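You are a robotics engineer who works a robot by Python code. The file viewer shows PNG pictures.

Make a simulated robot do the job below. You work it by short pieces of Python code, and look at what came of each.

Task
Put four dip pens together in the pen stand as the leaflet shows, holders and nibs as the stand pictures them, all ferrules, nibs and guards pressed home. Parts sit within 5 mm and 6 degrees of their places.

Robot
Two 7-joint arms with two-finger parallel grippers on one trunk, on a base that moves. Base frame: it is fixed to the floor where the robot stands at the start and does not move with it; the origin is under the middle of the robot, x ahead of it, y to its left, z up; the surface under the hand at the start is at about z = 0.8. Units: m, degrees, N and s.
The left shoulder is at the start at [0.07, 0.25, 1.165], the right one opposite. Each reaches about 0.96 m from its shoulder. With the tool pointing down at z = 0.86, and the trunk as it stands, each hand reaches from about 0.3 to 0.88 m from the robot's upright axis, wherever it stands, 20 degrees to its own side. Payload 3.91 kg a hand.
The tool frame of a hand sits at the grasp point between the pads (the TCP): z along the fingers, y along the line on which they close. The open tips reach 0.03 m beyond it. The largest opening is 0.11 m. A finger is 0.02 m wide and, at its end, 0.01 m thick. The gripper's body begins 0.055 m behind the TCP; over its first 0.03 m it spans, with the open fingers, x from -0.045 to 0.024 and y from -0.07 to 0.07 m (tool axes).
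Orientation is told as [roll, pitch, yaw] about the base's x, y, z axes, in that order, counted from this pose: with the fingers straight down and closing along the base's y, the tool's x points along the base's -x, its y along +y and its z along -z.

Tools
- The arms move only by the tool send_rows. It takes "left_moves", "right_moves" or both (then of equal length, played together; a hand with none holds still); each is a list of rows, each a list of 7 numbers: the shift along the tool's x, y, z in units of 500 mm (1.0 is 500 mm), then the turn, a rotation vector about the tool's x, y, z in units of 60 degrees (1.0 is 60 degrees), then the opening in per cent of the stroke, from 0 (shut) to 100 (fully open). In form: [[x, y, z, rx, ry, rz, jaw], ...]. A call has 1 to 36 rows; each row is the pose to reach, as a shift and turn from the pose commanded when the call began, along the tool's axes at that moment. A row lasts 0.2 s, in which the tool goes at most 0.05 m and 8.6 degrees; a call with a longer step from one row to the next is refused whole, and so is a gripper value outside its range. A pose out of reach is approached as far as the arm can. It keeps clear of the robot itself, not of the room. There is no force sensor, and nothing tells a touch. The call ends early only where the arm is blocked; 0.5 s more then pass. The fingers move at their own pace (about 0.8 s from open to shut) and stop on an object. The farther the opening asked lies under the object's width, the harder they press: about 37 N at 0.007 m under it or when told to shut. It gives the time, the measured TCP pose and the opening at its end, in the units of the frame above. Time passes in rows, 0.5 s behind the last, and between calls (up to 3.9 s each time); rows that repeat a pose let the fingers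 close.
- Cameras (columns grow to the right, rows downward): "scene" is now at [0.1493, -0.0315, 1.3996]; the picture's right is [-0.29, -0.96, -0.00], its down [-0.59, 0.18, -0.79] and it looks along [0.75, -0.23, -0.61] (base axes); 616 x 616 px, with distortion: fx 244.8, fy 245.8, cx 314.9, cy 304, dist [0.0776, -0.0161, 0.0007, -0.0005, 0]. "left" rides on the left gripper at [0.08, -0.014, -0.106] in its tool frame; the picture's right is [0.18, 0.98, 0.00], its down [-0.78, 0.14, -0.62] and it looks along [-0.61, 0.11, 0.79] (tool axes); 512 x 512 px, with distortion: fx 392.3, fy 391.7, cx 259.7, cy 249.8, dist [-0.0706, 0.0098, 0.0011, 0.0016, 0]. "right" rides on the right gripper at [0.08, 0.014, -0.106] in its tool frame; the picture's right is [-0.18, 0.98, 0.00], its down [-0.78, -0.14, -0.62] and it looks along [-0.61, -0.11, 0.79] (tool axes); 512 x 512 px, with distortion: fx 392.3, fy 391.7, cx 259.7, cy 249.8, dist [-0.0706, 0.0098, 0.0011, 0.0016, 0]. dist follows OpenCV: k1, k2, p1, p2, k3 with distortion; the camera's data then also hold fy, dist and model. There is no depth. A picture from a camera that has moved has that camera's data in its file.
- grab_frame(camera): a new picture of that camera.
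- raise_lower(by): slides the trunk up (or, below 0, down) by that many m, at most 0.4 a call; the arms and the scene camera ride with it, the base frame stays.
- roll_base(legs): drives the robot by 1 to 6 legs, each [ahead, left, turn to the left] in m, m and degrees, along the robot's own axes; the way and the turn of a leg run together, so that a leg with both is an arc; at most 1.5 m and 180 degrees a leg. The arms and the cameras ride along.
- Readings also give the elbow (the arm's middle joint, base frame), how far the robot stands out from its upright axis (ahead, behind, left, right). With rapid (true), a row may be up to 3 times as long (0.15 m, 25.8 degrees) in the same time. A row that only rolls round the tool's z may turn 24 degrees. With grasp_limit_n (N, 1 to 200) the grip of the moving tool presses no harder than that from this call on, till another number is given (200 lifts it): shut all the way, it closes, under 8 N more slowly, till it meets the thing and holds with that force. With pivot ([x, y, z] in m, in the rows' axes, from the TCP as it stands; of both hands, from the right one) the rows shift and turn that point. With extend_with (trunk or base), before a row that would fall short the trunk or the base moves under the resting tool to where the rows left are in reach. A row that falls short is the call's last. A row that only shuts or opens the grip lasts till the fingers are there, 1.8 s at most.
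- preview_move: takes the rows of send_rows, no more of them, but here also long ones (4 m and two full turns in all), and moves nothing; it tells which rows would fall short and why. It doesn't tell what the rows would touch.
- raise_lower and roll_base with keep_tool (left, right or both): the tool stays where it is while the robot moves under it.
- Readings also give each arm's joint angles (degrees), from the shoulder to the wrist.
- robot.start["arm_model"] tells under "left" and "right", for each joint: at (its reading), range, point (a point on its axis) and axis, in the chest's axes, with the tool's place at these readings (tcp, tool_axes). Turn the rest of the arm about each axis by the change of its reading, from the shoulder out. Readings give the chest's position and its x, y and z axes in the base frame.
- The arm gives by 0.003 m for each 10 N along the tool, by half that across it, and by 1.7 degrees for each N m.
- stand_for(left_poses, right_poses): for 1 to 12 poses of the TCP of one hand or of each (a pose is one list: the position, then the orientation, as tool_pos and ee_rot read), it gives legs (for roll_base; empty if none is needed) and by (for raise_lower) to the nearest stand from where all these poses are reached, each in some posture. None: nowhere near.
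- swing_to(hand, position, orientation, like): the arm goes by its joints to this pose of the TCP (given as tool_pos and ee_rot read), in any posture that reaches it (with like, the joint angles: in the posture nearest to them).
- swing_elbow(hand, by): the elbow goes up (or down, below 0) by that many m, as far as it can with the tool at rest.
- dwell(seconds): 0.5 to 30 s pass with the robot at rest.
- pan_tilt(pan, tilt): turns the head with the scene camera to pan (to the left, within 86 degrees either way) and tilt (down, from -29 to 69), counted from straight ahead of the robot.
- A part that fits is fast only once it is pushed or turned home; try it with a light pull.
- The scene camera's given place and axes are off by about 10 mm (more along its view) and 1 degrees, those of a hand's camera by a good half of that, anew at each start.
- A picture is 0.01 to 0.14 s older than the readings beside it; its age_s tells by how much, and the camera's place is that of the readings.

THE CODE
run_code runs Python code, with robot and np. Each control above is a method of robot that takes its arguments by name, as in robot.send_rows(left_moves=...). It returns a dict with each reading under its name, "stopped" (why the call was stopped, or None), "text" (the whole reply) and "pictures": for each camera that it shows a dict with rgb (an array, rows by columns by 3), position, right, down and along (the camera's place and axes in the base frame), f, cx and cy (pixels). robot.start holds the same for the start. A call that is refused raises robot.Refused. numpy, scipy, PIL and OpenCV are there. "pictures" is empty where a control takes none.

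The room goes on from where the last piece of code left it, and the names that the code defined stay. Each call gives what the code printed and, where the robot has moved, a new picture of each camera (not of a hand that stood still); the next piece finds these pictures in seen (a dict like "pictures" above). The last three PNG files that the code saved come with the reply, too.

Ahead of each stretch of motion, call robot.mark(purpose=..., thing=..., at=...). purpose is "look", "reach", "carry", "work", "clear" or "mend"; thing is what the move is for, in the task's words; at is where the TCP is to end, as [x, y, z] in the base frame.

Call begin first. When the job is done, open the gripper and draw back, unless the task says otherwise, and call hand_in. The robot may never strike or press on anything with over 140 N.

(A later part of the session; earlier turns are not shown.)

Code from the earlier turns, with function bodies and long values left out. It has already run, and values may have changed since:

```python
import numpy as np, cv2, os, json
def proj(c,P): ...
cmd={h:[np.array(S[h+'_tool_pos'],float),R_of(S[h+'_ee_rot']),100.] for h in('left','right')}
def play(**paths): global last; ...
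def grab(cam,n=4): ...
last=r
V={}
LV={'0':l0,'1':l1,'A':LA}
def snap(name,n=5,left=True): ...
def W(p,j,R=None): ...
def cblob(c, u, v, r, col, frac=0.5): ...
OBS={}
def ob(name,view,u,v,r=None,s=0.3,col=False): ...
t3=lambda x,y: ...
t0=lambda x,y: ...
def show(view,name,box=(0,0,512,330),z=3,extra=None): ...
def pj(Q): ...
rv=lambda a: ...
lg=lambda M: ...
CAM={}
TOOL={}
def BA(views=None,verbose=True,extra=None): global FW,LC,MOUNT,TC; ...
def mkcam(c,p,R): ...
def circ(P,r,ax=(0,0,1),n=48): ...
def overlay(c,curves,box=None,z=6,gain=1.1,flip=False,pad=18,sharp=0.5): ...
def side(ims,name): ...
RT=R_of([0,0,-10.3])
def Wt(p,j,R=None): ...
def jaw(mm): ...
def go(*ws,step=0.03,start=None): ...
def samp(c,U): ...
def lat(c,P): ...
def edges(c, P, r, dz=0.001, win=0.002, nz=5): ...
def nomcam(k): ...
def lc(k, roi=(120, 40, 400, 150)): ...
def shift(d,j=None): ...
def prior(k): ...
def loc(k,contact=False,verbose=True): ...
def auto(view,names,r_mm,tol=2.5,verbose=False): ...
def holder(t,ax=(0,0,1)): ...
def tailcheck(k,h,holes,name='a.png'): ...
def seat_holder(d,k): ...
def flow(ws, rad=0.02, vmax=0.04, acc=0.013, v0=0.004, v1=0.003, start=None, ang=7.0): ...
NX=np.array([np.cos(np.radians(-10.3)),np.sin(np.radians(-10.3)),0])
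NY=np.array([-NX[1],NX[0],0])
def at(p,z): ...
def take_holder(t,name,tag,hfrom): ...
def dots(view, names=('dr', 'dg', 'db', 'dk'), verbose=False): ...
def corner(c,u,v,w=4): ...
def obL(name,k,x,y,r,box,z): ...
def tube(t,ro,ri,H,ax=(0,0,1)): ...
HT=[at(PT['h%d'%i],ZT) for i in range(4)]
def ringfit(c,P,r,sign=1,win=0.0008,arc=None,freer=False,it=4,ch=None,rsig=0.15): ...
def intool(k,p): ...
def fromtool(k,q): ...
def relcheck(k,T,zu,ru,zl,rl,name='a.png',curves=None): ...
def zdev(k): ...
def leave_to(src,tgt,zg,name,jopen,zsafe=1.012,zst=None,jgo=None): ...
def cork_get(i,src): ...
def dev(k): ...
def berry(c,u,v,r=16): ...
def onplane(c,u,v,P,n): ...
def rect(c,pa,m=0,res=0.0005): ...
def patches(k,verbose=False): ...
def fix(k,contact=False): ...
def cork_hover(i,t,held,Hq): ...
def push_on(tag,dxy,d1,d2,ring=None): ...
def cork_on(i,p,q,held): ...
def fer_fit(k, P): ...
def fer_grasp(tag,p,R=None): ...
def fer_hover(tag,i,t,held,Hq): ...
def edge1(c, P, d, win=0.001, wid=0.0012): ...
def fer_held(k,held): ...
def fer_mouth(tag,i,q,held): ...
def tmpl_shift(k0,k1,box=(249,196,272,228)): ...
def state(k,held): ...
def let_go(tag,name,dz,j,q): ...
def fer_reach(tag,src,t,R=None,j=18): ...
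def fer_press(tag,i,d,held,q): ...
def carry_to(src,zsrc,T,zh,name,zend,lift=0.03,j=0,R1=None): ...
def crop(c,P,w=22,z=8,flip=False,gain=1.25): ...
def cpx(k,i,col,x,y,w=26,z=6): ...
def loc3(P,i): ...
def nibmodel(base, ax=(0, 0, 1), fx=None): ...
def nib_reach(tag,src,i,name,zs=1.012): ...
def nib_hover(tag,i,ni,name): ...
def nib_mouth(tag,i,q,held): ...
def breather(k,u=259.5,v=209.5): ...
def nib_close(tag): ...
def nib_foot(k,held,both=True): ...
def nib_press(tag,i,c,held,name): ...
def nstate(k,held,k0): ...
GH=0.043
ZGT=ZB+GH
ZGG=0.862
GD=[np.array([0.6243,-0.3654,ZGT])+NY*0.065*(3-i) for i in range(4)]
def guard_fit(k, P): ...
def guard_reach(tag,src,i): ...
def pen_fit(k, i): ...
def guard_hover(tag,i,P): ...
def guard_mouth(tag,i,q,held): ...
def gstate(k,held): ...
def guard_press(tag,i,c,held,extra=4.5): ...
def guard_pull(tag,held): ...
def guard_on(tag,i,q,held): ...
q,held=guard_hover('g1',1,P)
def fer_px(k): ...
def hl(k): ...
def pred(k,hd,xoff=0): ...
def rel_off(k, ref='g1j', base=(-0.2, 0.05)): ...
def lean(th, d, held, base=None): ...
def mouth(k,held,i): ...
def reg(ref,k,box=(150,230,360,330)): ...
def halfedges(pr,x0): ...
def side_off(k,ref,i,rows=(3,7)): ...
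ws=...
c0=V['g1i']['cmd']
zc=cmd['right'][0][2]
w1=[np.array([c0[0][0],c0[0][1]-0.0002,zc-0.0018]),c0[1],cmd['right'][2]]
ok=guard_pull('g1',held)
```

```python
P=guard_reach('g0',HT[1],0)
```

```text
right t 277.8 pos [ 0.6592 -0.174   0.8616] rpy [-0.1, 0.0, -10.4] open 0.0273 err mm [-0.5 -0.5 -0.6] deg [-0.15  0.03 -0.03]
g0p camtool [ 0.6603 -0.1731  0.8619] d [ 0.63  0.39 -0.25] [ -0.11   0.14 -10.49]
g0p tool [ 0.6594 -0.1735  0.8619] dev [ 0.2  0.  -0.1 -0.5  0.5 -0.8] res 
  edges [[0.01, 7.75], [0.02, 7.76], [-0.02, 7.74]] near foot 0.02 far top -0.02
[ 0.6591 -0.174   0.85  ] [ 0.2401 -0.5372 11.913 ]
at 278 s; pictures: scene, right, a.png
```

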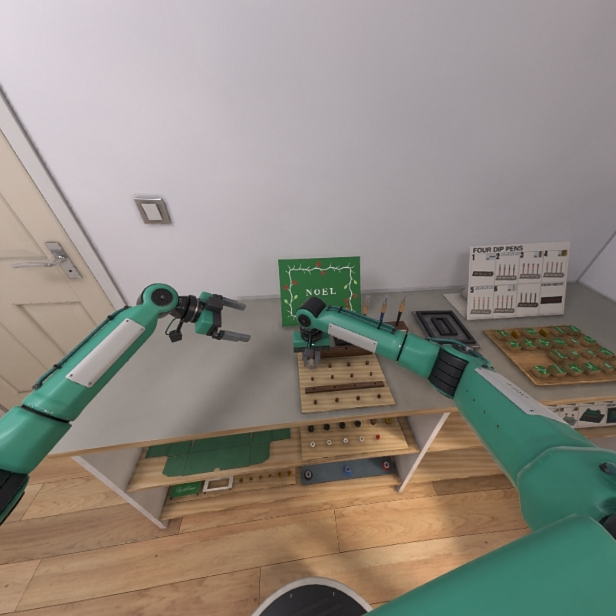

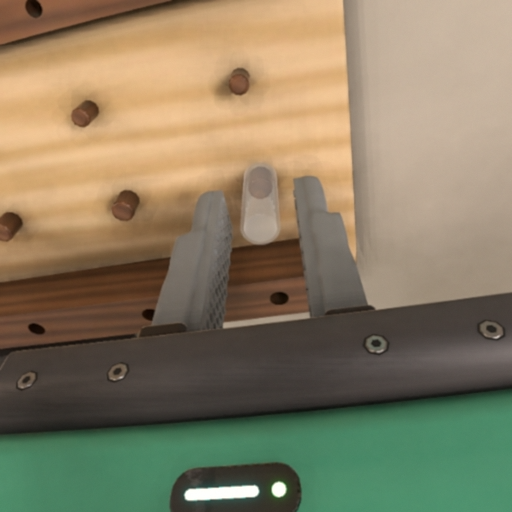

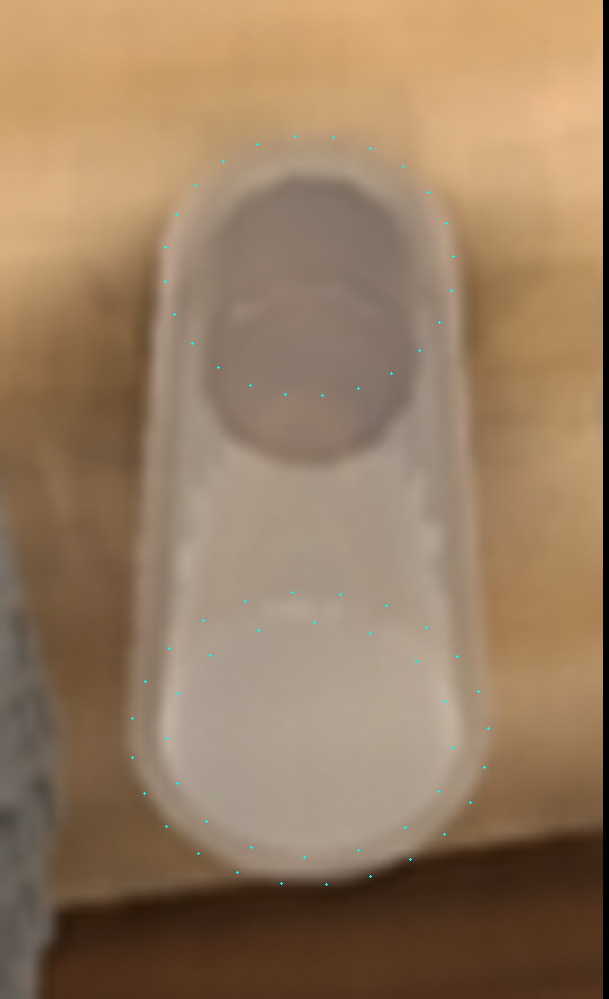

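```python
q=intool('g0p',P)
play(right=[shift([0,0,0],0)],grasp_limit_n=30)
k='g0g';snap(k);loc(k);assert 0.012<last['right_opening']<0.016
held=np.array([q[0]-0.0003,-0.00018,(q[2]+TOOL[k][0][2]-ZGT)/2]);print(held)
TH=-7
Rt=rv(np.array(NY)*np.radians(TH))@RT
T=at(HT[0]-0.0013*NX,0.9887+0.006)-Rt@(held+[0,0,GH]);print(T)
carry_to(GD[0],ZGG,T,T[2],'guard',1.005,lift=0.024,R1=Rt)
k='g0h';snap(k);fix(k);F=mouth(k,held,0);q=pen_fit(k,0);print('pen',(q-HT[0])*1e3)
def gtube(k,held):
    R=TOOL[k][1];a=np.linspace(0,2*np.pi,25)
    return [np.array([fromtool(k,held+[0.0076*np.cos(t),0.0076*np.sin(t),z]) for t in a]) for z in(0,GH)]
cv_=gtube(k,held)+[circ(q,0.0047,n=20),circ(q,0.0058,n=24)]
side([overlay(CAM[k],cv_,z=9,pad=16),overlay(lc(k),cv_,z=14,flip=True,pad=10,gain=1.2,sharp=1.0)],'a.png')
```

```text
right t 278.8 pos [ 0.6596 -0.1738  0.8628] rpy [-0.1, 0.1, -10.4] open 0.0145 err mm [-0.1 -0.3  0.6] deg [-0.14  0.13 -0.03]
g0g camtool [ 0.6608 -0.1729  0.8616] d [ 1.13  0.52 -0.61] [ -0.1    0.18 -10.56]
g0g tool [ 0.6596 -0.1735  0.862 ] dev [ 0.4  0.1  0.  -0.4  0.8 -0.9] res 
[-0.0001 -0.0002  0.012 ]
[ 0.7669 -0.3409  1.0493]
right t 282.6 pos [ 0.7675 -0.3414  1.05  ] rpy [0.1, -7.1, -10.3] open 0.0145 err mm [ 0.4 -0.3  0.7] deg [ 0.02 -0.1   0.08]
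g0h camtool [ 0.7688 -0.3412  1.0493] d [ 1.62 -0.13  0.01] [ -0.06  -7.09 -10.31]
g0h tool [ 0.7678 -0.3412  1.0497] dev [ 0.9  -0.36  0.47] [-0.1 -1.1 -0.5] n 14 rms px 0.12
g0h mouth - hole (NX,NY) mm [-0.28 -0.19] z 0.9952
  cork sides [0.1928 0.5893] [[-0.6, 7.51], [0.07, 6.95], [-0.03, 7.04]] ferrule lip [-0.0958 -0.0811] 0.12
pen [ 0.0149  0.2648 -0.9   ]
at 283 s; pictures: scene, right, a.png
```

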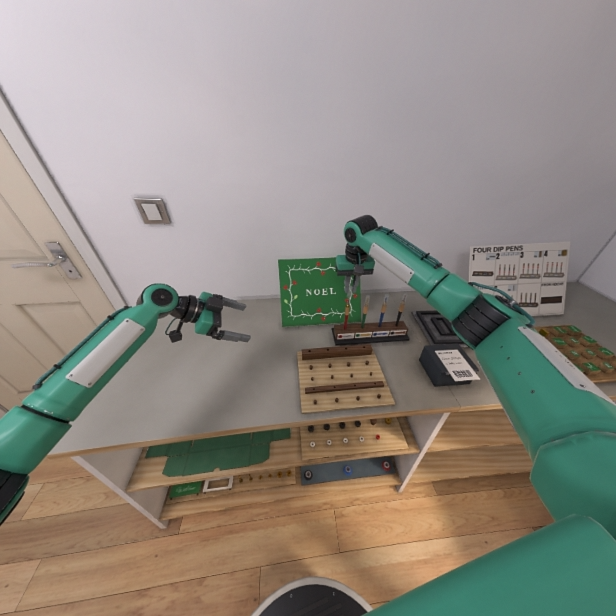

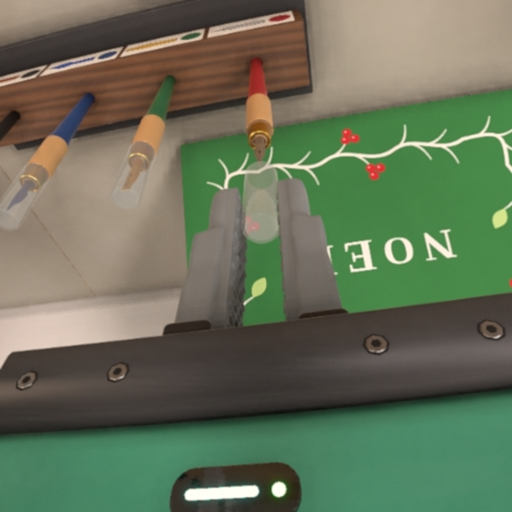

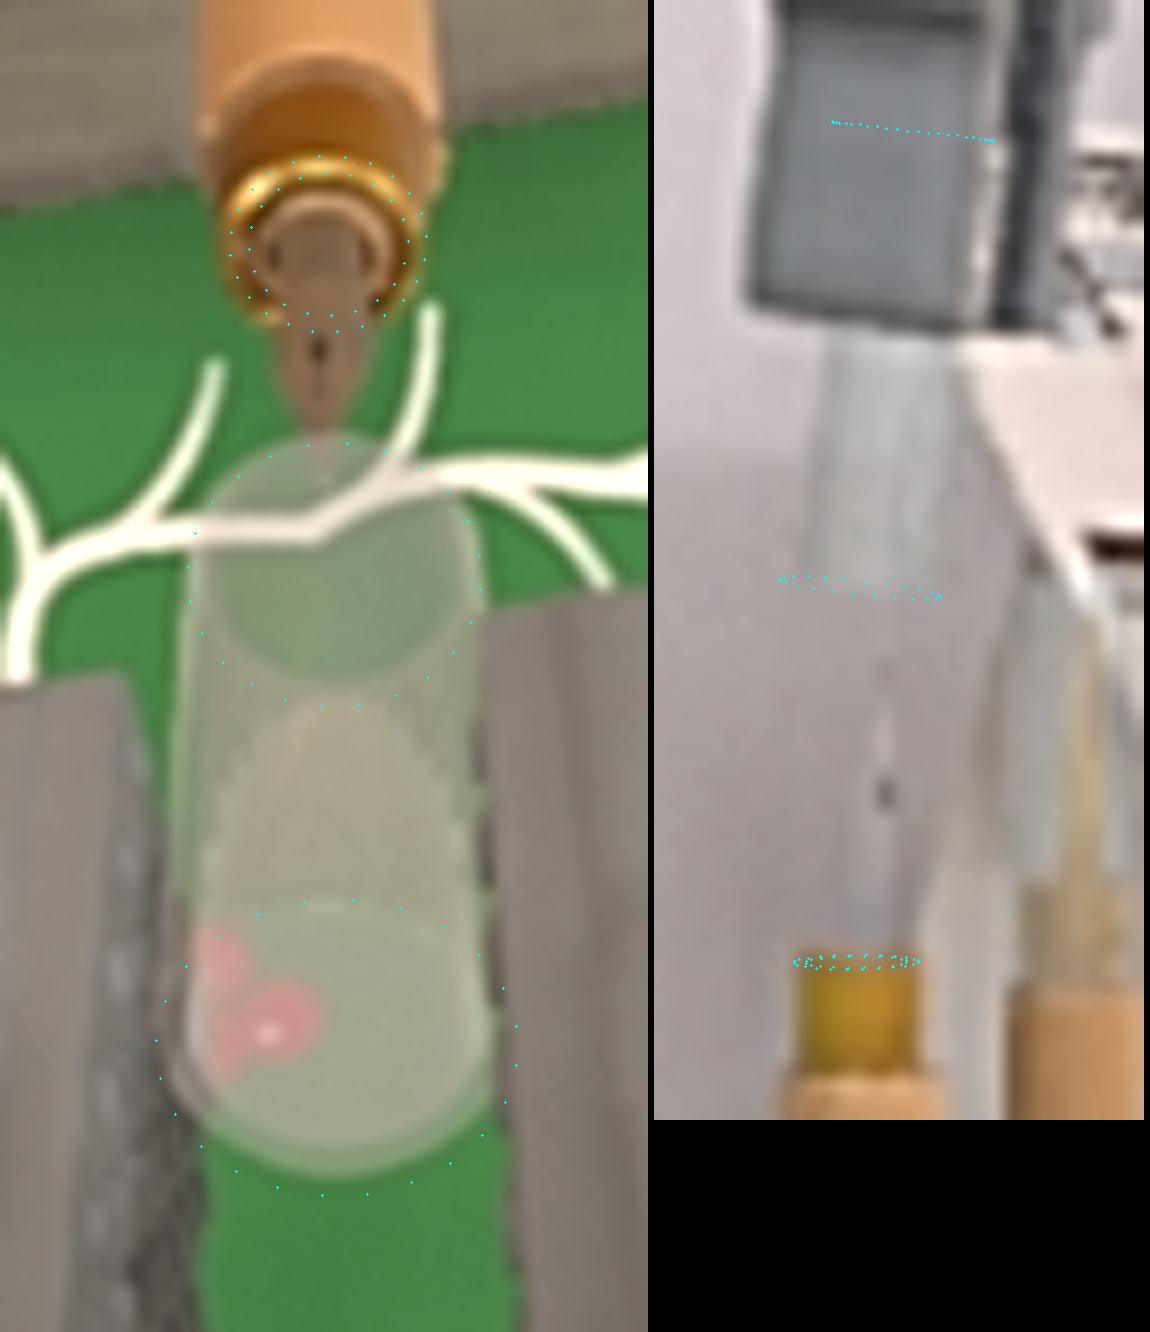

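```python
h1=np.array([-0.0002,-0.00018,0.012])
def foot_edge(k,held):
    c=CAM[k];R=TOOL[k][1];F=fromtool(k,held+[0,0,GH]);d=-R[:,0]
    return edge1(c,F-d*0.0076,d,0.0012)*1e3,edge1(c,fromtool(k,held)+d*0.0072,d,0.0012)*1e3
for k,h in[('g1h',h1),('g1i',h1),('g1n',h1),('g1y',h1),('g0h',held)]: print(k,np.round(foot_edge(k,h),2))
for k in['g1y','g1s2','g1s3']:
    F=mouth(k,h1,1);qq=pen_fit(k,1);print('   guard-pen',np.round([(F-qq)@NX*1e3,(F-qq)@NY*1e3],2))
for k in['g1i','g1k','g1m','g1n','g1o','g1q']:
    F=fromtool(k,h1+[0,0,GH]);qq=pen_fit(k,1);print(k,'   guard-pen',np.round([(F-qq)@NX*1e3,(F-qq)@NY*1e3],2))
side([overlay(V[k],[],box=(238,155,288,250),z=9,gain=1.2,sharp=1) for k in['g1h','g0h']],'a.png')
```

```text
g1h [ 0.13 -0.2 ]
g1i [ 0.36 -0.21]
g1n [ 0.32 -0.18]
g1y [-1.13 -0.18]
g0h [-0.5  -0.74]
g1y mouth - hole (NX,NY) mm [-0.22 -0.47] z 0.9559
  cork sides [0.0674 0.1883] [[-0.0, 7.44], [-0.2, 6.36], [0.14, 7.48]] ferrule lip [-0.1109 -0.0722] 0.11
   guard-pen [-0.15 -0.53]
g1s2 mouth - hole (NX,NY) mm [-0.18  0.41] z 0.95
  cork sides [0.4059 1.0867] [[0.26, 7.31], [-0.14, 7.64], [0.13, 7.25]] ferrule lip [-0.3152  0.9757] 0.12
   guard-pen [ 0.27 -0.66]
g1s3 mouth - hole (NX,NY) mm [ 0.12 -0.25] z 0.9527
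  cork sides [0.1557 0.4328] [[-0.21, 7.5], [-0.01, 7.23], [0.24, 7.07]] ferrule lip [ 0.7758 -0.4583] 0.15
   guard-pen [-0.77 -0.25]
  cork sides [-0.055  -0.1503] [[-0.0, 7.45], [0.48, 7.06], [-0.09, 6.89]] ferrule lip [-0.4352 -0.3278] 0.1
g1i    guard-pen [0.12 0.14]
  cork sides [-0.0314 -0.0843] [[0.0, 7.56], [0.62, 6.99], [-0.02, 6.83]] ferrule lip [-0.4084 -0.2809] 0.1
g1k    guard-pen [-0.26  0.45]
  cork sides [-0.0168 -0.0471] [[-0.0, 7.54], [0.47, 7.06], [-0.16, 6.91]] ferrule lip [-0.4981 -0.1914] 0.14
g1m    guard-pen [ 0.51 -0.94]
  cork sides [-0.0111 -0.0279] [[-0.07, 7.57], [0.0, 7.7], [0.92, 6.83]] ferrule lip [-0.2777 -0.1661] 0.13
g1n    guard-pen [ 0.21 -0.9 ]
  cork sides [0.3127 0.7581] [[-0.0, 7.58], [-0.01, 7.59], [0.48, 6.31]] ferrule lip [0.3437 0.6402] 0.11
g1o    guard-pen [ 0.17 -0.75]
  cork sides [0.0702 0.1657] [[-0.0, 7.6], [-0.0, 7.61], [-0.03, 7.61]] ferrule lip [ 0.3208 -0.2818] 0.18
g1q    guard-pen [ 1.37 -0.29]
at 283 s; pictures: a.png
```

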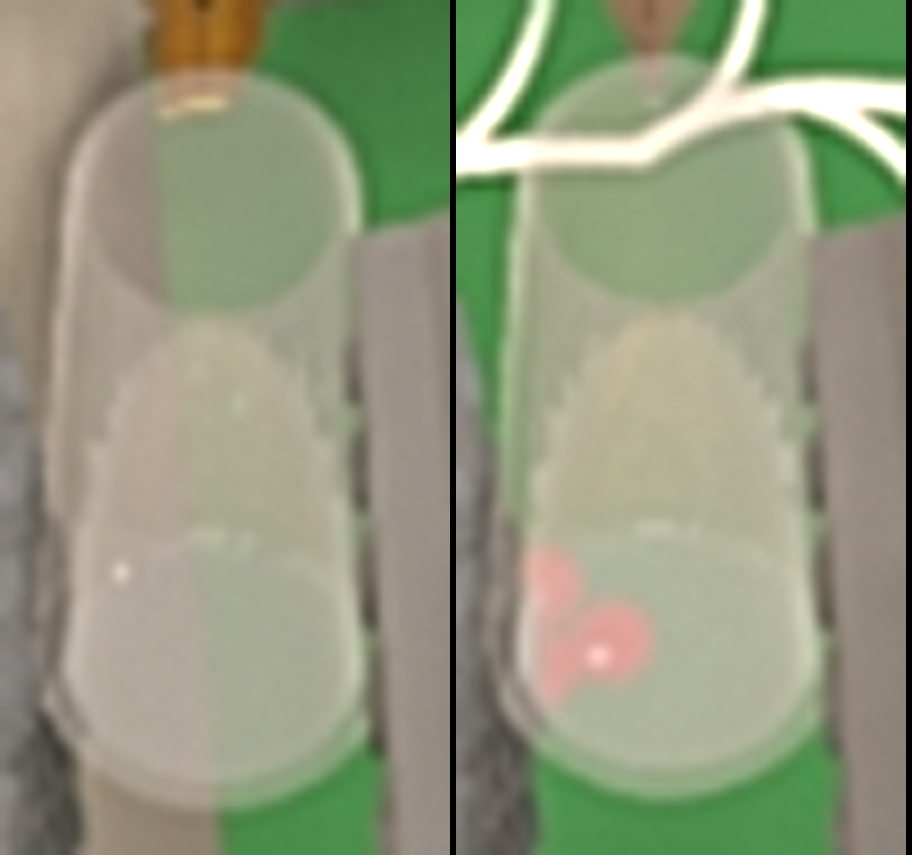

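```python
held=np.array([0.0005,-0.00018,0.012])
F=mouth('g0h',held,0)
dz=(0.9634-F[2])*1e3;c=0.4*NX-0.8*NY
play(right=flow([lean(TH,c+[0,0,-3],held),lean(TH,c+[0,0,dz],held)],vmax=0.007,rad=0.001))
k='g0i';snap(k);fix(k);F=mouth(k,held,0);q=pen_fit(k,0);print('pen',(q-HT[0])*1e3,'guard-pen',np.round([(F-q)@NX*1e3,(F-q)@NY*1e3],2),foot_edge(k,held))
cv_=gtube(k,held)[1:]+[circ(q,0.0047,n=20),circ(q,0.0058,n=24)]
side([overlay(CAM[k],cv_,z=12,pad=14),overlay(V[k],[],box=(240,145,285,205),z=10,gain=1.2,sharp=1),overlay(lc(k),cv_,z=14,flip=True,pad=14,gain=1.2,sharp=1.0)],'a.png')
```

```text
g0h mouth - hole (NX,NY) mm [-0.84 -0.19] z 0.9951
right t 284.0 pos [ 0.7673 -0.343   1.0173] rpy [0.1, -7.1, -10.3] open 0.0145 err mm [-0.1 -1.  -0.3] deg [ 0.02 -0.1   0.08]
g0i camtool [ 0.7679 -0.3409  1.0162] d [ 0.55  1.07 -1.45] [ -0.03  -7.13 -10.31]
g0i tool [ 0.7677 -0.3418  1.0174] dev [ 0.62 -0.01 -0.23] [ 0.2 -1.3 -0.8] n 13 rms px 0.14
g0i mouth - hole (NX,NY) mm [-0.78 -0.71] z 0.9627
  cork sides [0.0122 0.0381] [[0.03, 7.58], [0.0, 7.52], [-0.05, 7.72]] ferrule lip [-0.1726 -0.1578] 0.13
pen [-0.1356 -0.0421 -0.9   ] guard-pen [-0.65 -0.65] (np.float64(-0.0035406049765373962), np.float64(-0.1661113592092613))
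at 284 s; pictures: scene, right, a.png
```

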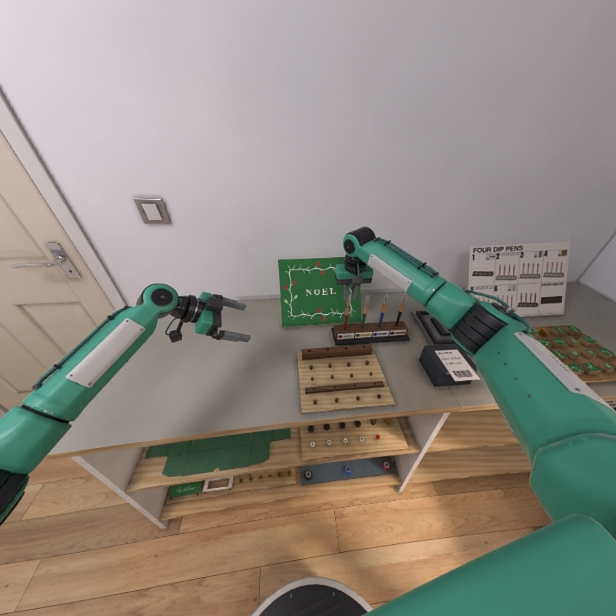

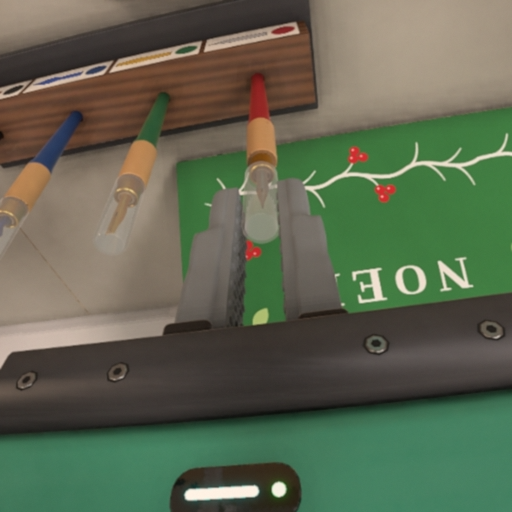

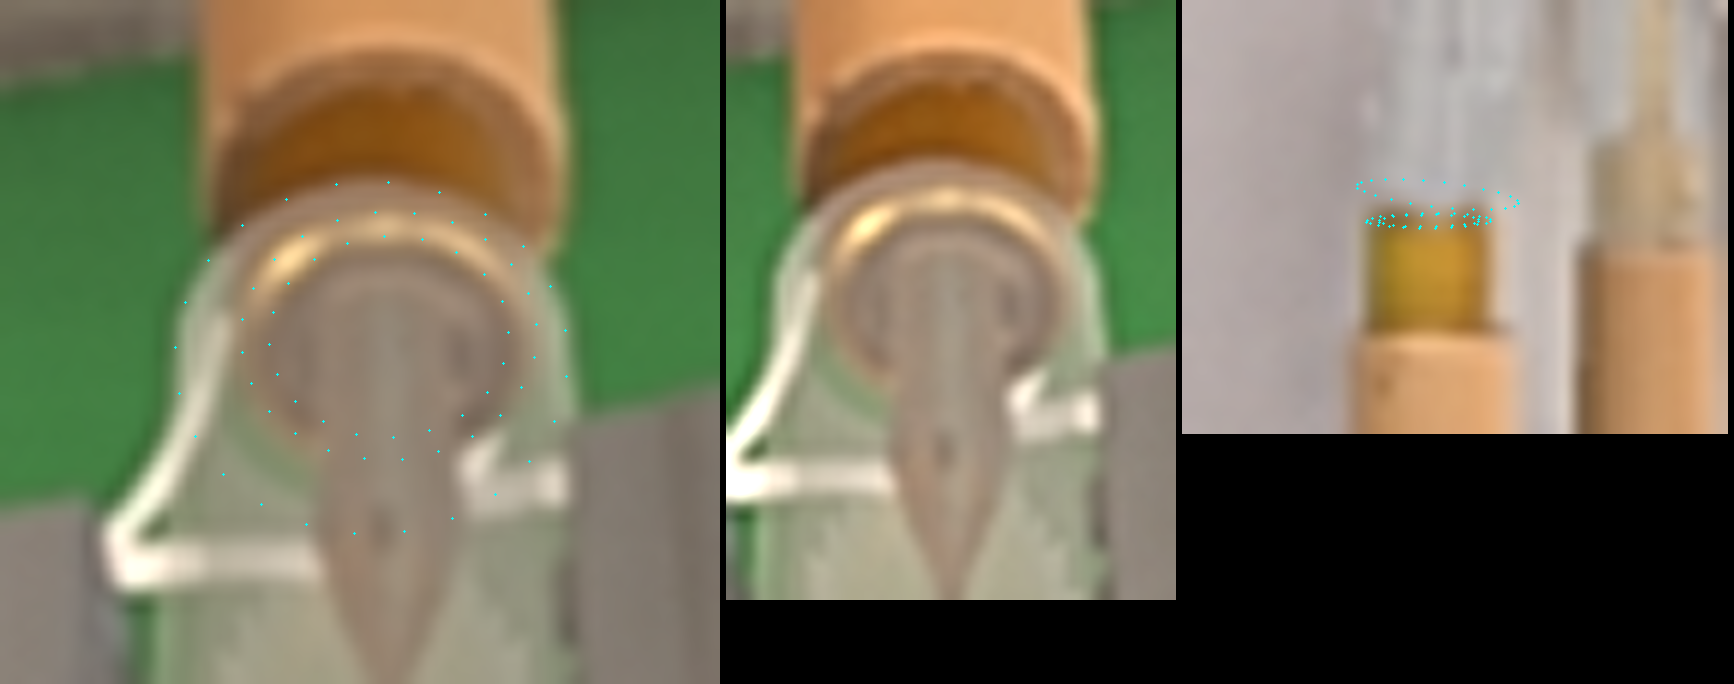

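```python
ws=[lean(TH,-0.1*NX+[0,0,-1.3],held),lean(TH,1.5*NX+[0,0,-1.6],held),lean(TH,1.9*NX+[0,0,-2.8],held),lean(TH+1,1.9*NX+[0,0,-4.8],held)]
play(right=flow(ws,vmax=0.0009,rad=0.0003,ang=1.5))
k='g0j';snap(k);fix(k,True);F=mouth(k,held,0)
side([overlay(V[k],[],box=(240,145,285,205),z=10,gain=1.2,sharp=1) for k in['g0i','g0j']]+[overlay(LV[k],[],box=(258,160,303,210),z=11,flip=True,sharp=1) for k in['g0i','g0j']],'a.png')
```

```text
right t 286.0 pos [ 0.7712 -0.3424  1.013 ] rpy [0.1, -6.0, -10.1] open 0.0145 err mm [1.  0.1 0.1] deg [ 0.03 -0.    0.28]
g0j camtool [ 0.7713 -0.3412  1.0135] d [1.1  1.25 0.56] [  0.03  -5.96 -10.19]
g0j tool [ 0.7704 -0.3419  1.0126] dev [ 0.51  0.42 -0.23] [0.8 1.6 1. ] n 13 rms px 0.15
g0j mouth - hole (NX,NY) mm [ 0.78 -0.29] z 0.9579
at 286 s; pictures: scene, right, a.png
```

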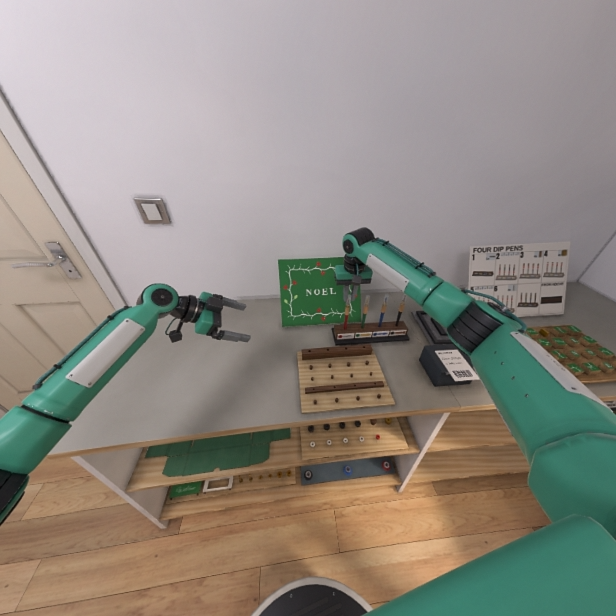

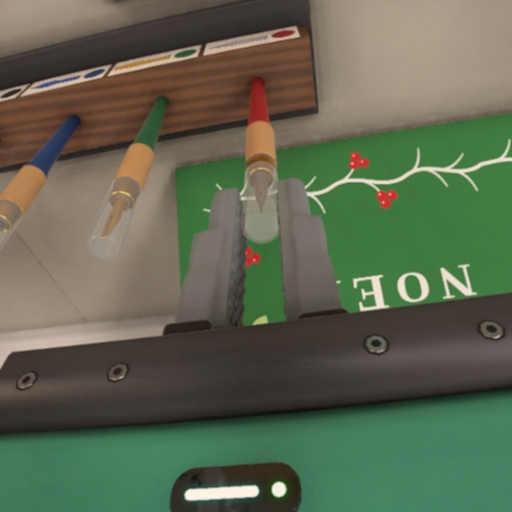

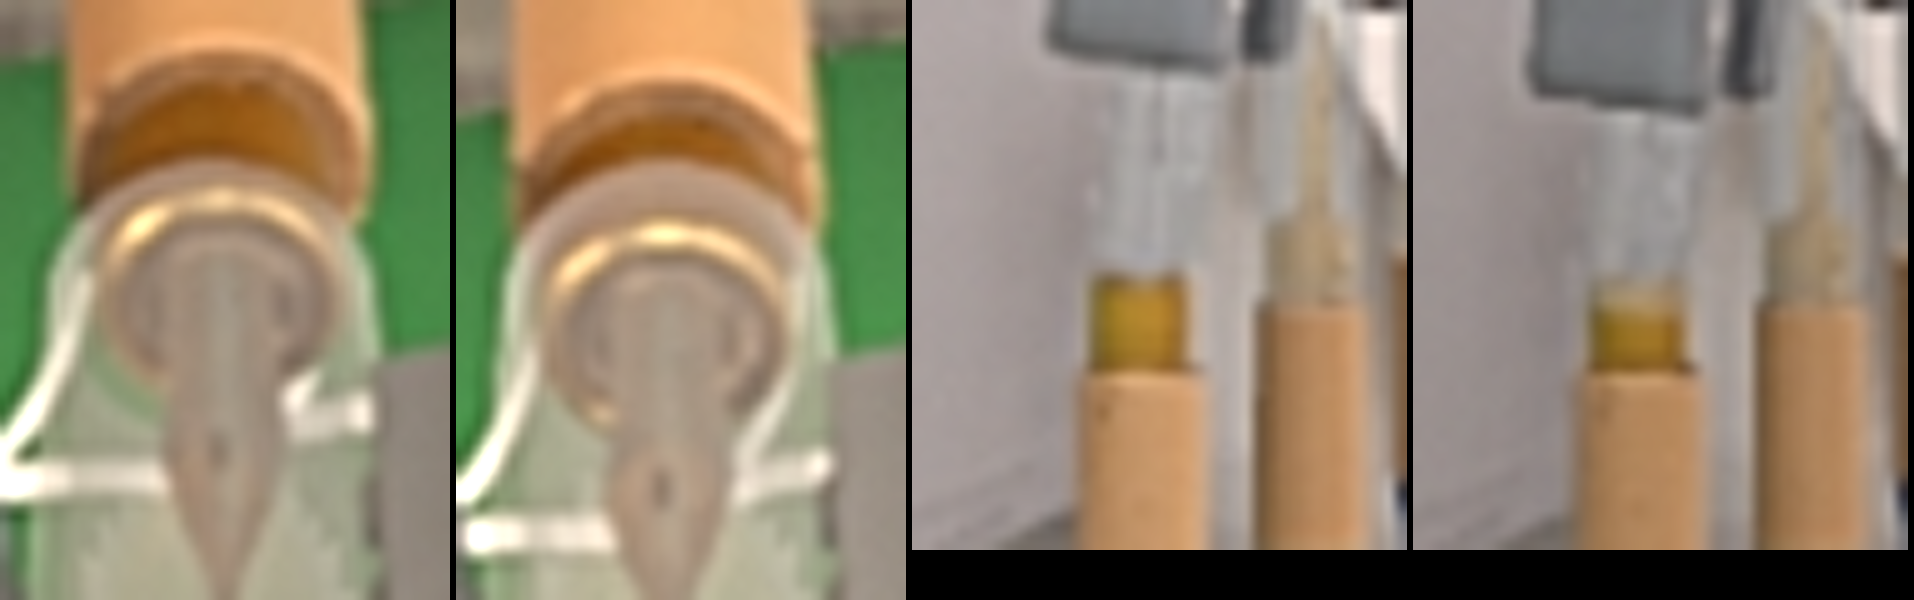

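```python
robot.mark(purpose='work',thing='guard',at=list(at(HT[0],1.005)))
c=-0.6*NX-0.3*NY
zm=(prior('g0j')[0]+prior('g0j')[1]@(held+[0,0,GH]))[2];print(zm)
ws=[lean(0,c+[0,0,-2.0],held)+[0.002],lean(0,c+[0,0,(0.9503-zm)*1e3-4.7],held)+[0.004]]
play(right=flow(ws,rad=0.0005,ang=2.5))
gstate('g0s2',held)
ks=['g0j','g0s2']
side([overlay(V[k],[],box=(235,145,290,255),z=6,gain=1.2,sharp=1) for k in ks]+[overlay(LV[k],[],box=(230,130,300,215),z=8,flip=True,sharp=1) for k in ks],'a.png')
```

```text
0.9581281017207662
right t 287.5 pos [ 0.7744 -0.3421  1.0045] rpy [-0.2, -0.2, -10.2] open 0.0145 err mm [-0.8  1.6  3.9] deg [-0.29 -0.15  0.17]
g0s2 camtool [ 0.7745 -0.3414  1.005 ] d [-0.67  2.28  4.32] [ -0.33  -0.2  -10.13]
g0s2 tool [ 0.7748 -0.3423  1.0048] dev [-0.16  1.16  4.23] [-5.3 -2.7  1.5] n 13 rms px 0.16
   guard foot z 0.9498 xy [ 0.7743 -0.3425] open 0.0145
at 287 s; pictures: scene, right, a.png
```

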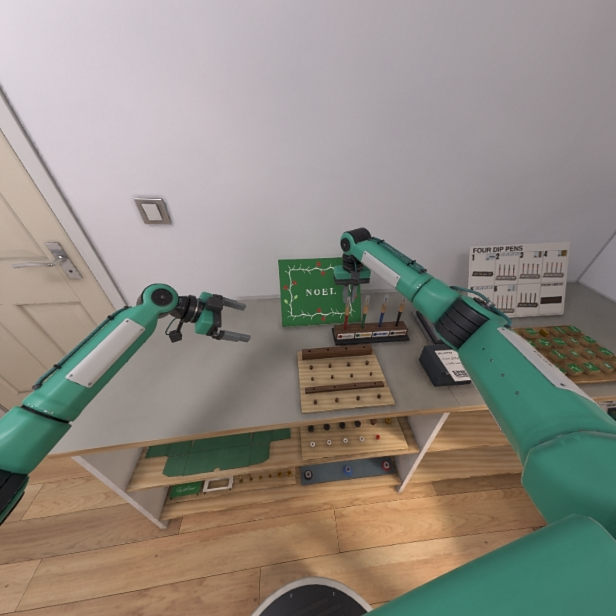

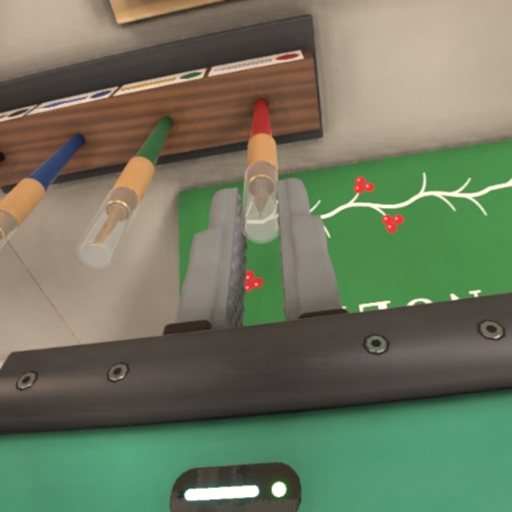

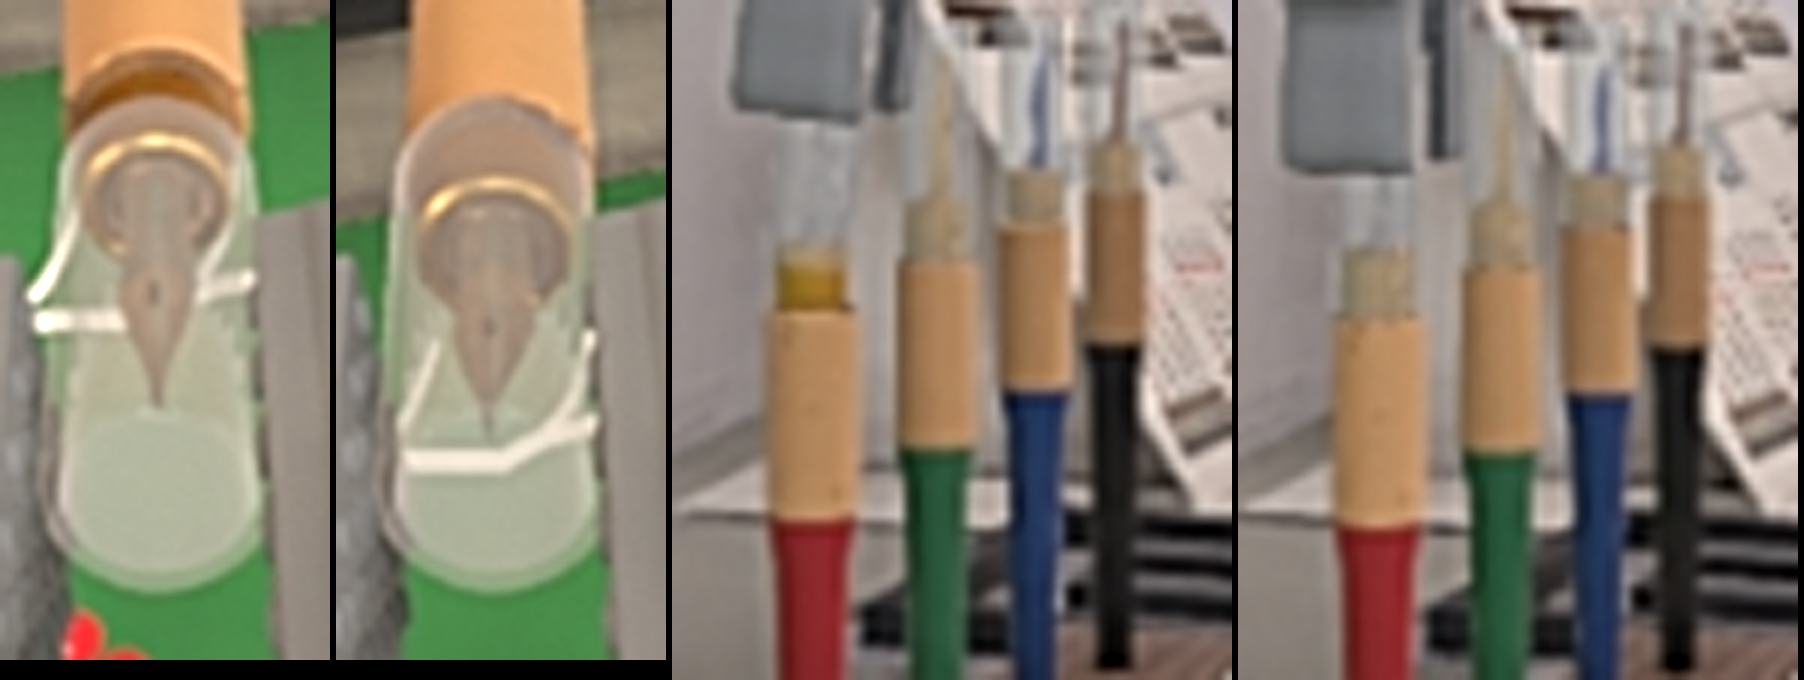

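```python
ok=guard_pull('g0',held);print(ok)
```

```text
right t 288.2 pos [ 0.7743 -0.344   1.0078] rpy [0.0, -0.1, -10.2] open 0.0145 err mm [-0.9 -0.3 -0.1] deg [-0.07 -0.09  0.17]
g0s3 camtool [ 0.7746 -0.3435  1.0066] d [-0.62  0.18 -1.23] [ -0.11  -0.15 -10.23]
g0s3 tool [ 0.7747 -0.3434  1.0076] dev [-0.26  0.11 -0.18] [-1.1 -1.9  1.8] n 13 rms px 0.17
   guard foot z 0.9526 xy [ 0.7742 -0.3435] open 0.0145
pen in picture (np.float64(-0.25), np.float64(-0.25), 0.98)
True
at 288 s; pictures: scene, b.png
```

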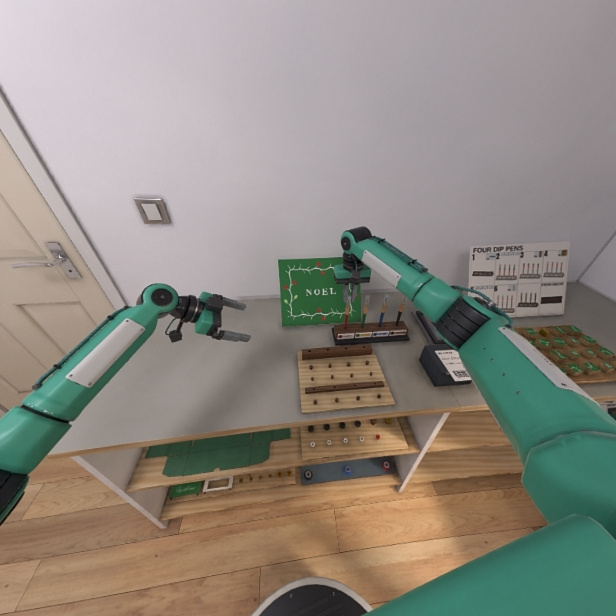

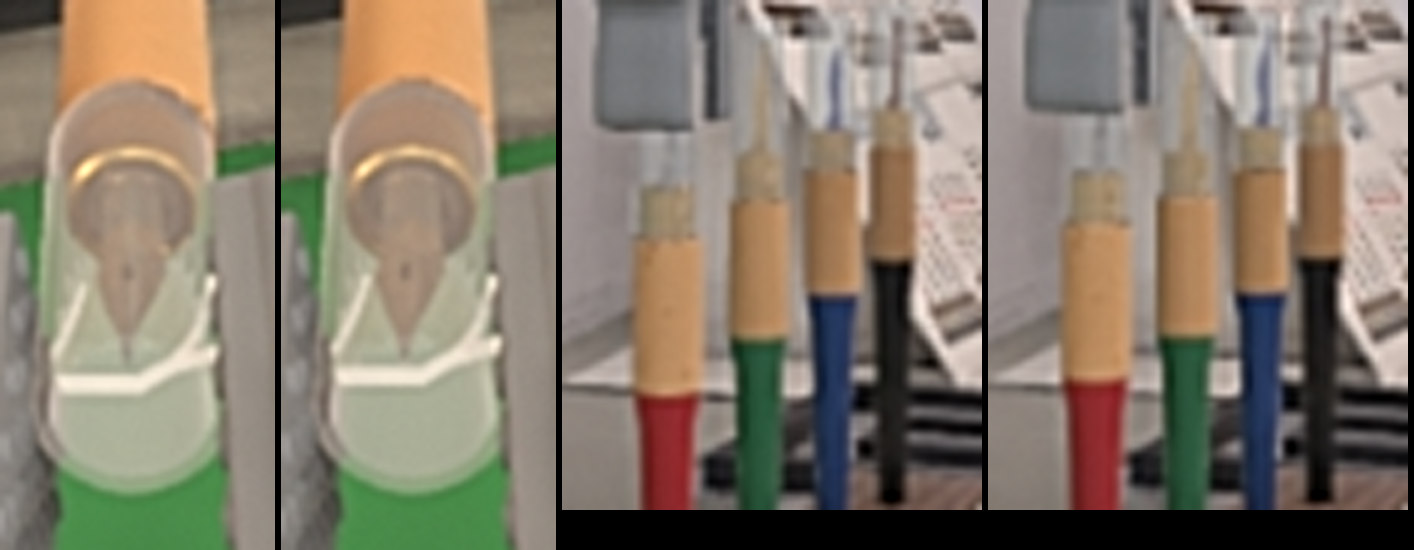

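```python
end=at(HT[0]-0.14*NX,1.07)
robot.mark(purpose='clear',thing='guard',at=list(end))
play(right=[shift([0.2,0.5,-3.0]),shift([0.2,0.5,-3.0],25)])
c=cmd['right']
play(right=flow([[c[0]+[0,0,0.032],c[1],25,0.02],[c[0]+[0,0,0.055],c[1],40],Wt(end,100)],rad=0.02))
k='fin';snap(k)
from PIL import Image
sc=grab('scene',5)
side([overlay(LV[k],[],box=(200,60,330,240),z=5,flip=True,sharp=1),overlay(sc,[],box=(320,275,425,360),z=10,sharp=1)],'a.png')
side([overlay(V[k],[],box=(0,0,512,340),z=3,flip=True,sharp=0.5)],'b.png')
```

```text
right t 288.9 pos [ 0.774  -0.3425  1.0061] rpy [0.0, 0.0, -10.2] open 0.0273 err mm [-1.4  0.7  1.2] deg [-0.06  0.01  0.17]
right t 291.3 pos [ 0.6375 -0.3171  1.0707] rpy [-0.2, -0.1, -10.3] open 0.1098 err mm [0.2 0.5 0.7] deg [-0.27 -0.05  0.07]
fin camtool [ 0.6371 -0.3156  1.0695] d [-0.17  1.96 -0.53] [ -0.34  -0.16 -10.19]
at 291 s; pictures: scene, right, a.png, b.png
```

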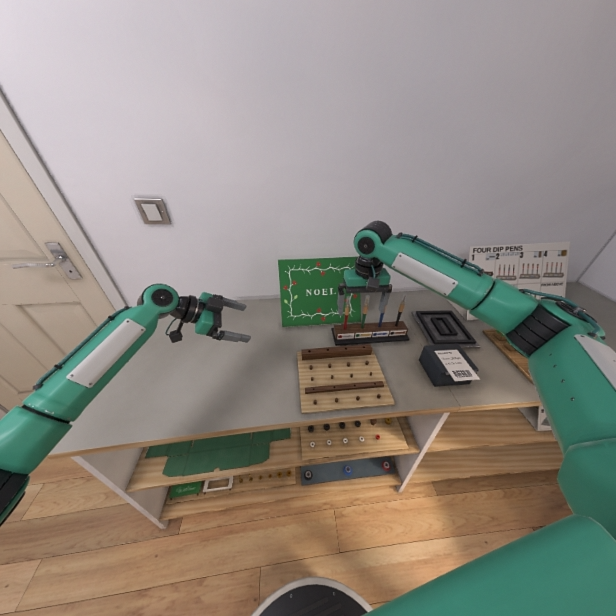

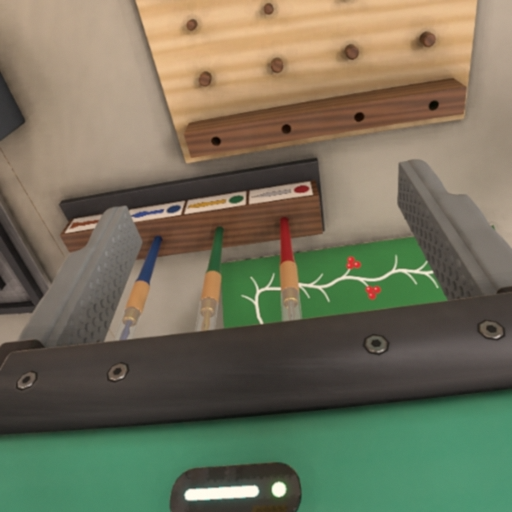

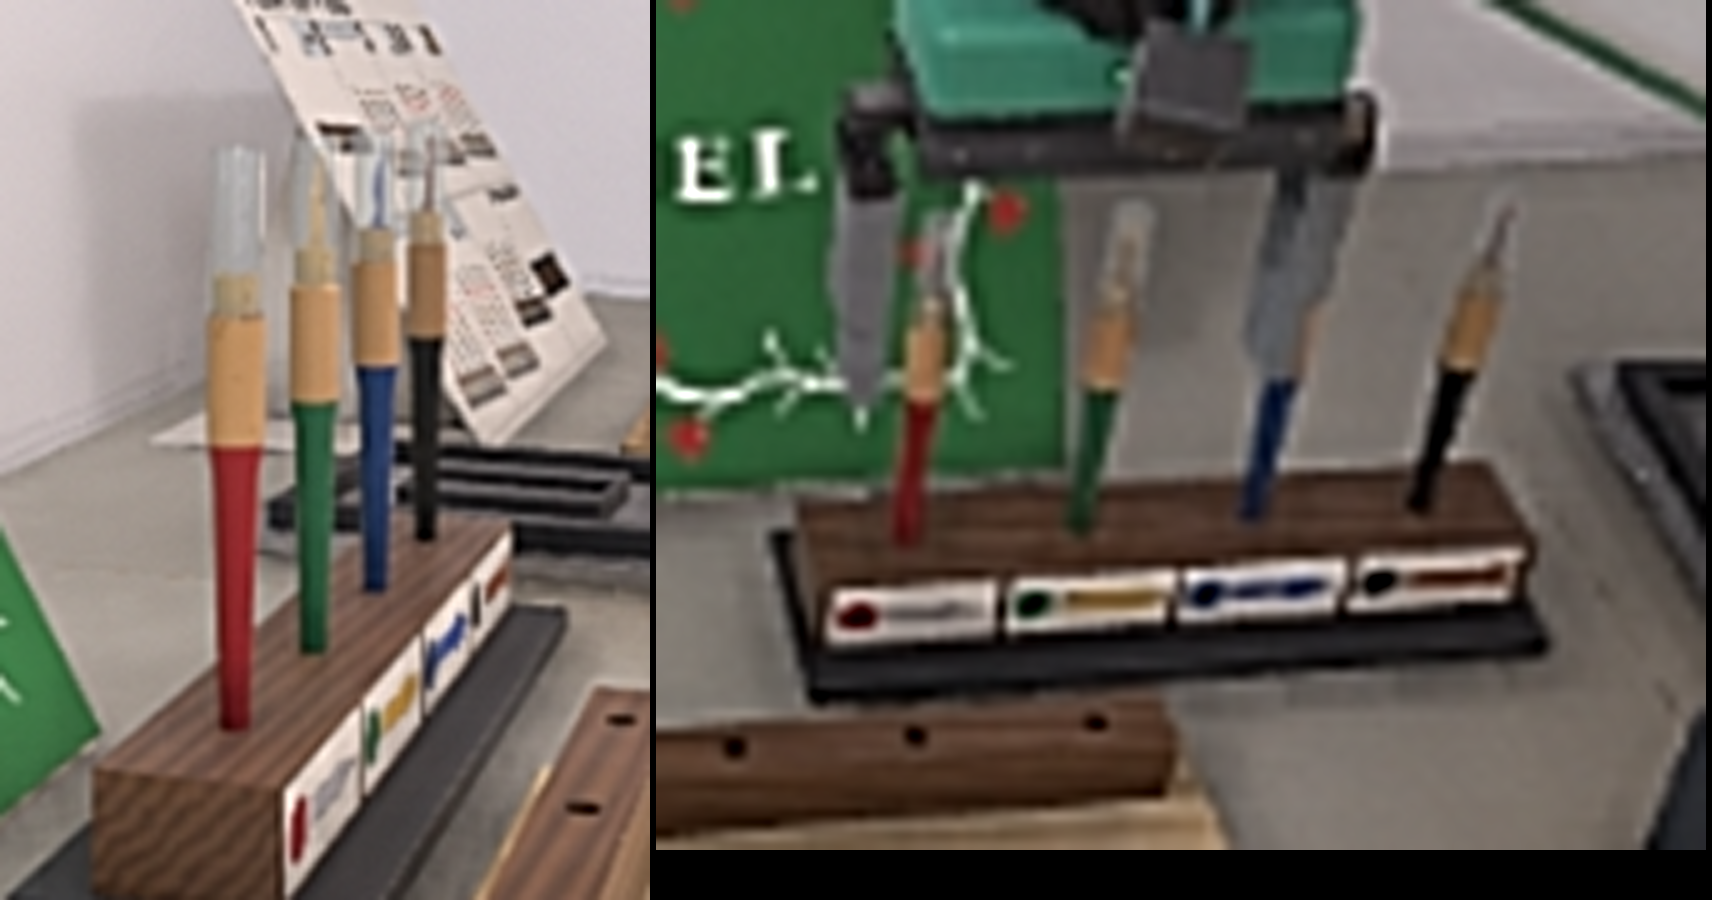

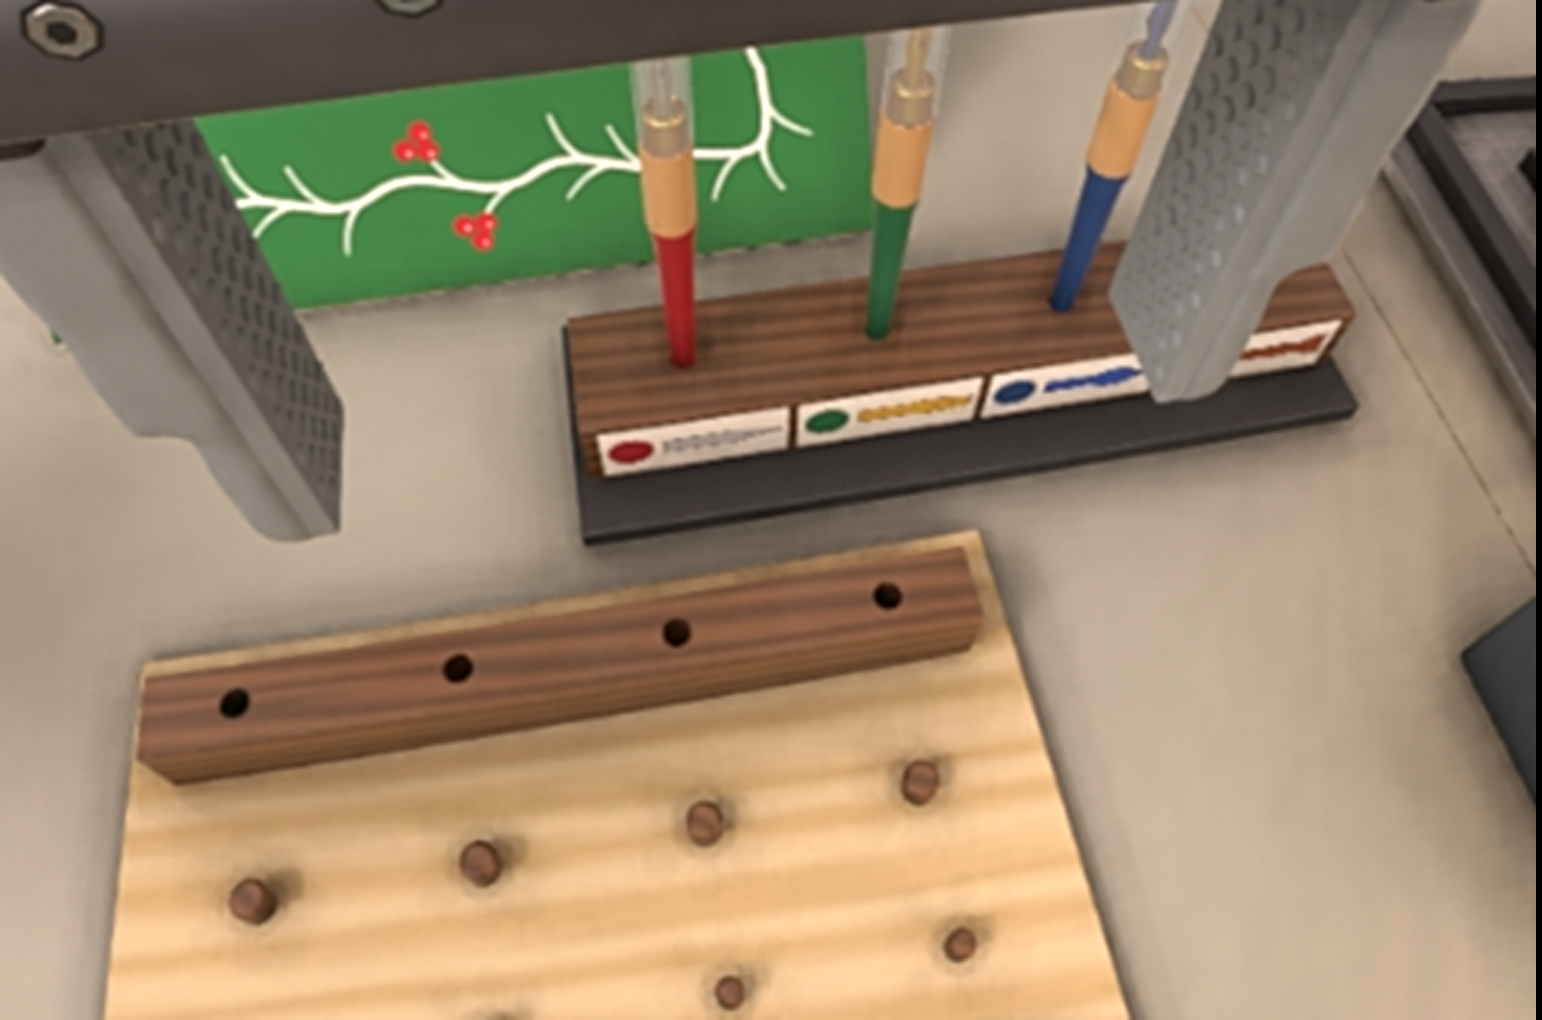

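```python
for i in range(4):
    u,v=np.round(np.array(proj(lc('fin'),at(HT[i],0.925))).ravel()[:2]).astype(int)
    M0=reg('g3p','fin',(200,70,330,120));M=reg('g3p','fin',(u-7,v-10,u+7,v+10))
    print(i,'cork foot shift px against before the guards',(M[:,2]-M0[:,2]).round(2))
s0=robot.start['pictures']['scene']
side([overlay(s0,[],box=(240,220,616,470),z=2.5),overlay(sc,[],box=(240,220,616,470),z=2.5)] if False else [Image.fromarray(np.clip(x['rgb'],0,255).astype(np.uint8)).resize((924,924),Image.BICUBIC) for x in (s0,sc)],'a.png')
print(last['left_opening'],last['right_opening'])
```

```text
0 cork foot shift px against before the guards [-0.48  0.03]
1 cork foot shift px against before the guards [-0.38  0.18]
2 cork foot shift px against before the guards [-0.18 -0.12]
3 cork foot shift px against before the guards [-0.17 -0.24]
Traceback (most recent call last):
  File "code120", line 6, in <module>
    side([overlay(s0,[],box=(240,220,616,470),z=2.5),overlay(sc,[],box=(240,220,616,470),z=2.5)] if False else [Image.fromarray(np.clip(x['rgb'],0,255).astype(np.uint8)).resize((924,924),Image.BICUBIC) for x in (s0,sc)],'a.png')
    ~~~~^^^^^^^^^^^^^^^^^^^^^^^^^^^^^^^^^^^^^^^^^^^^^^^^^^^^^^^^^^^^^^^^^^^^^^^^^^^^^^^^^^^^^^^^^^^^^^^^^^^^^^^^^^^^^^^^^^^^^^^^^^^^^^^^^^^^^^^^^^^^^^^^^^^^^^^^^^^^^^^^^^^^^^^^^^^^^^^^^^^^^^^^^^^^^^^^^^^^^^^^^^^^^^^^^^^^^^^^^^^^
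  File "code14", line 15, in side
    H=max(i.shape[0] for i in ims)
  File "code14", line 15, in <genexpr>
    H=max(i.shape[0] for i in ims)
          ^^^^^^^
AttributeError: 'Image' object has no attribute 'shape'. Did you mean: 'save'?
at 291 s; pictures: none, as the robot has not moved
```

```python
side([cv2.resize(np.clip(x['rgb'],0,255).astype(np.uint8),(924,924),interpolation=cv2.INTER_CUBIC) for x in (s0,sc)],'a.png')
print(last['left_opening'],last['right_opening'])
```

```text
0.1098 0.1098
at 291 s; pictures: a.png
```

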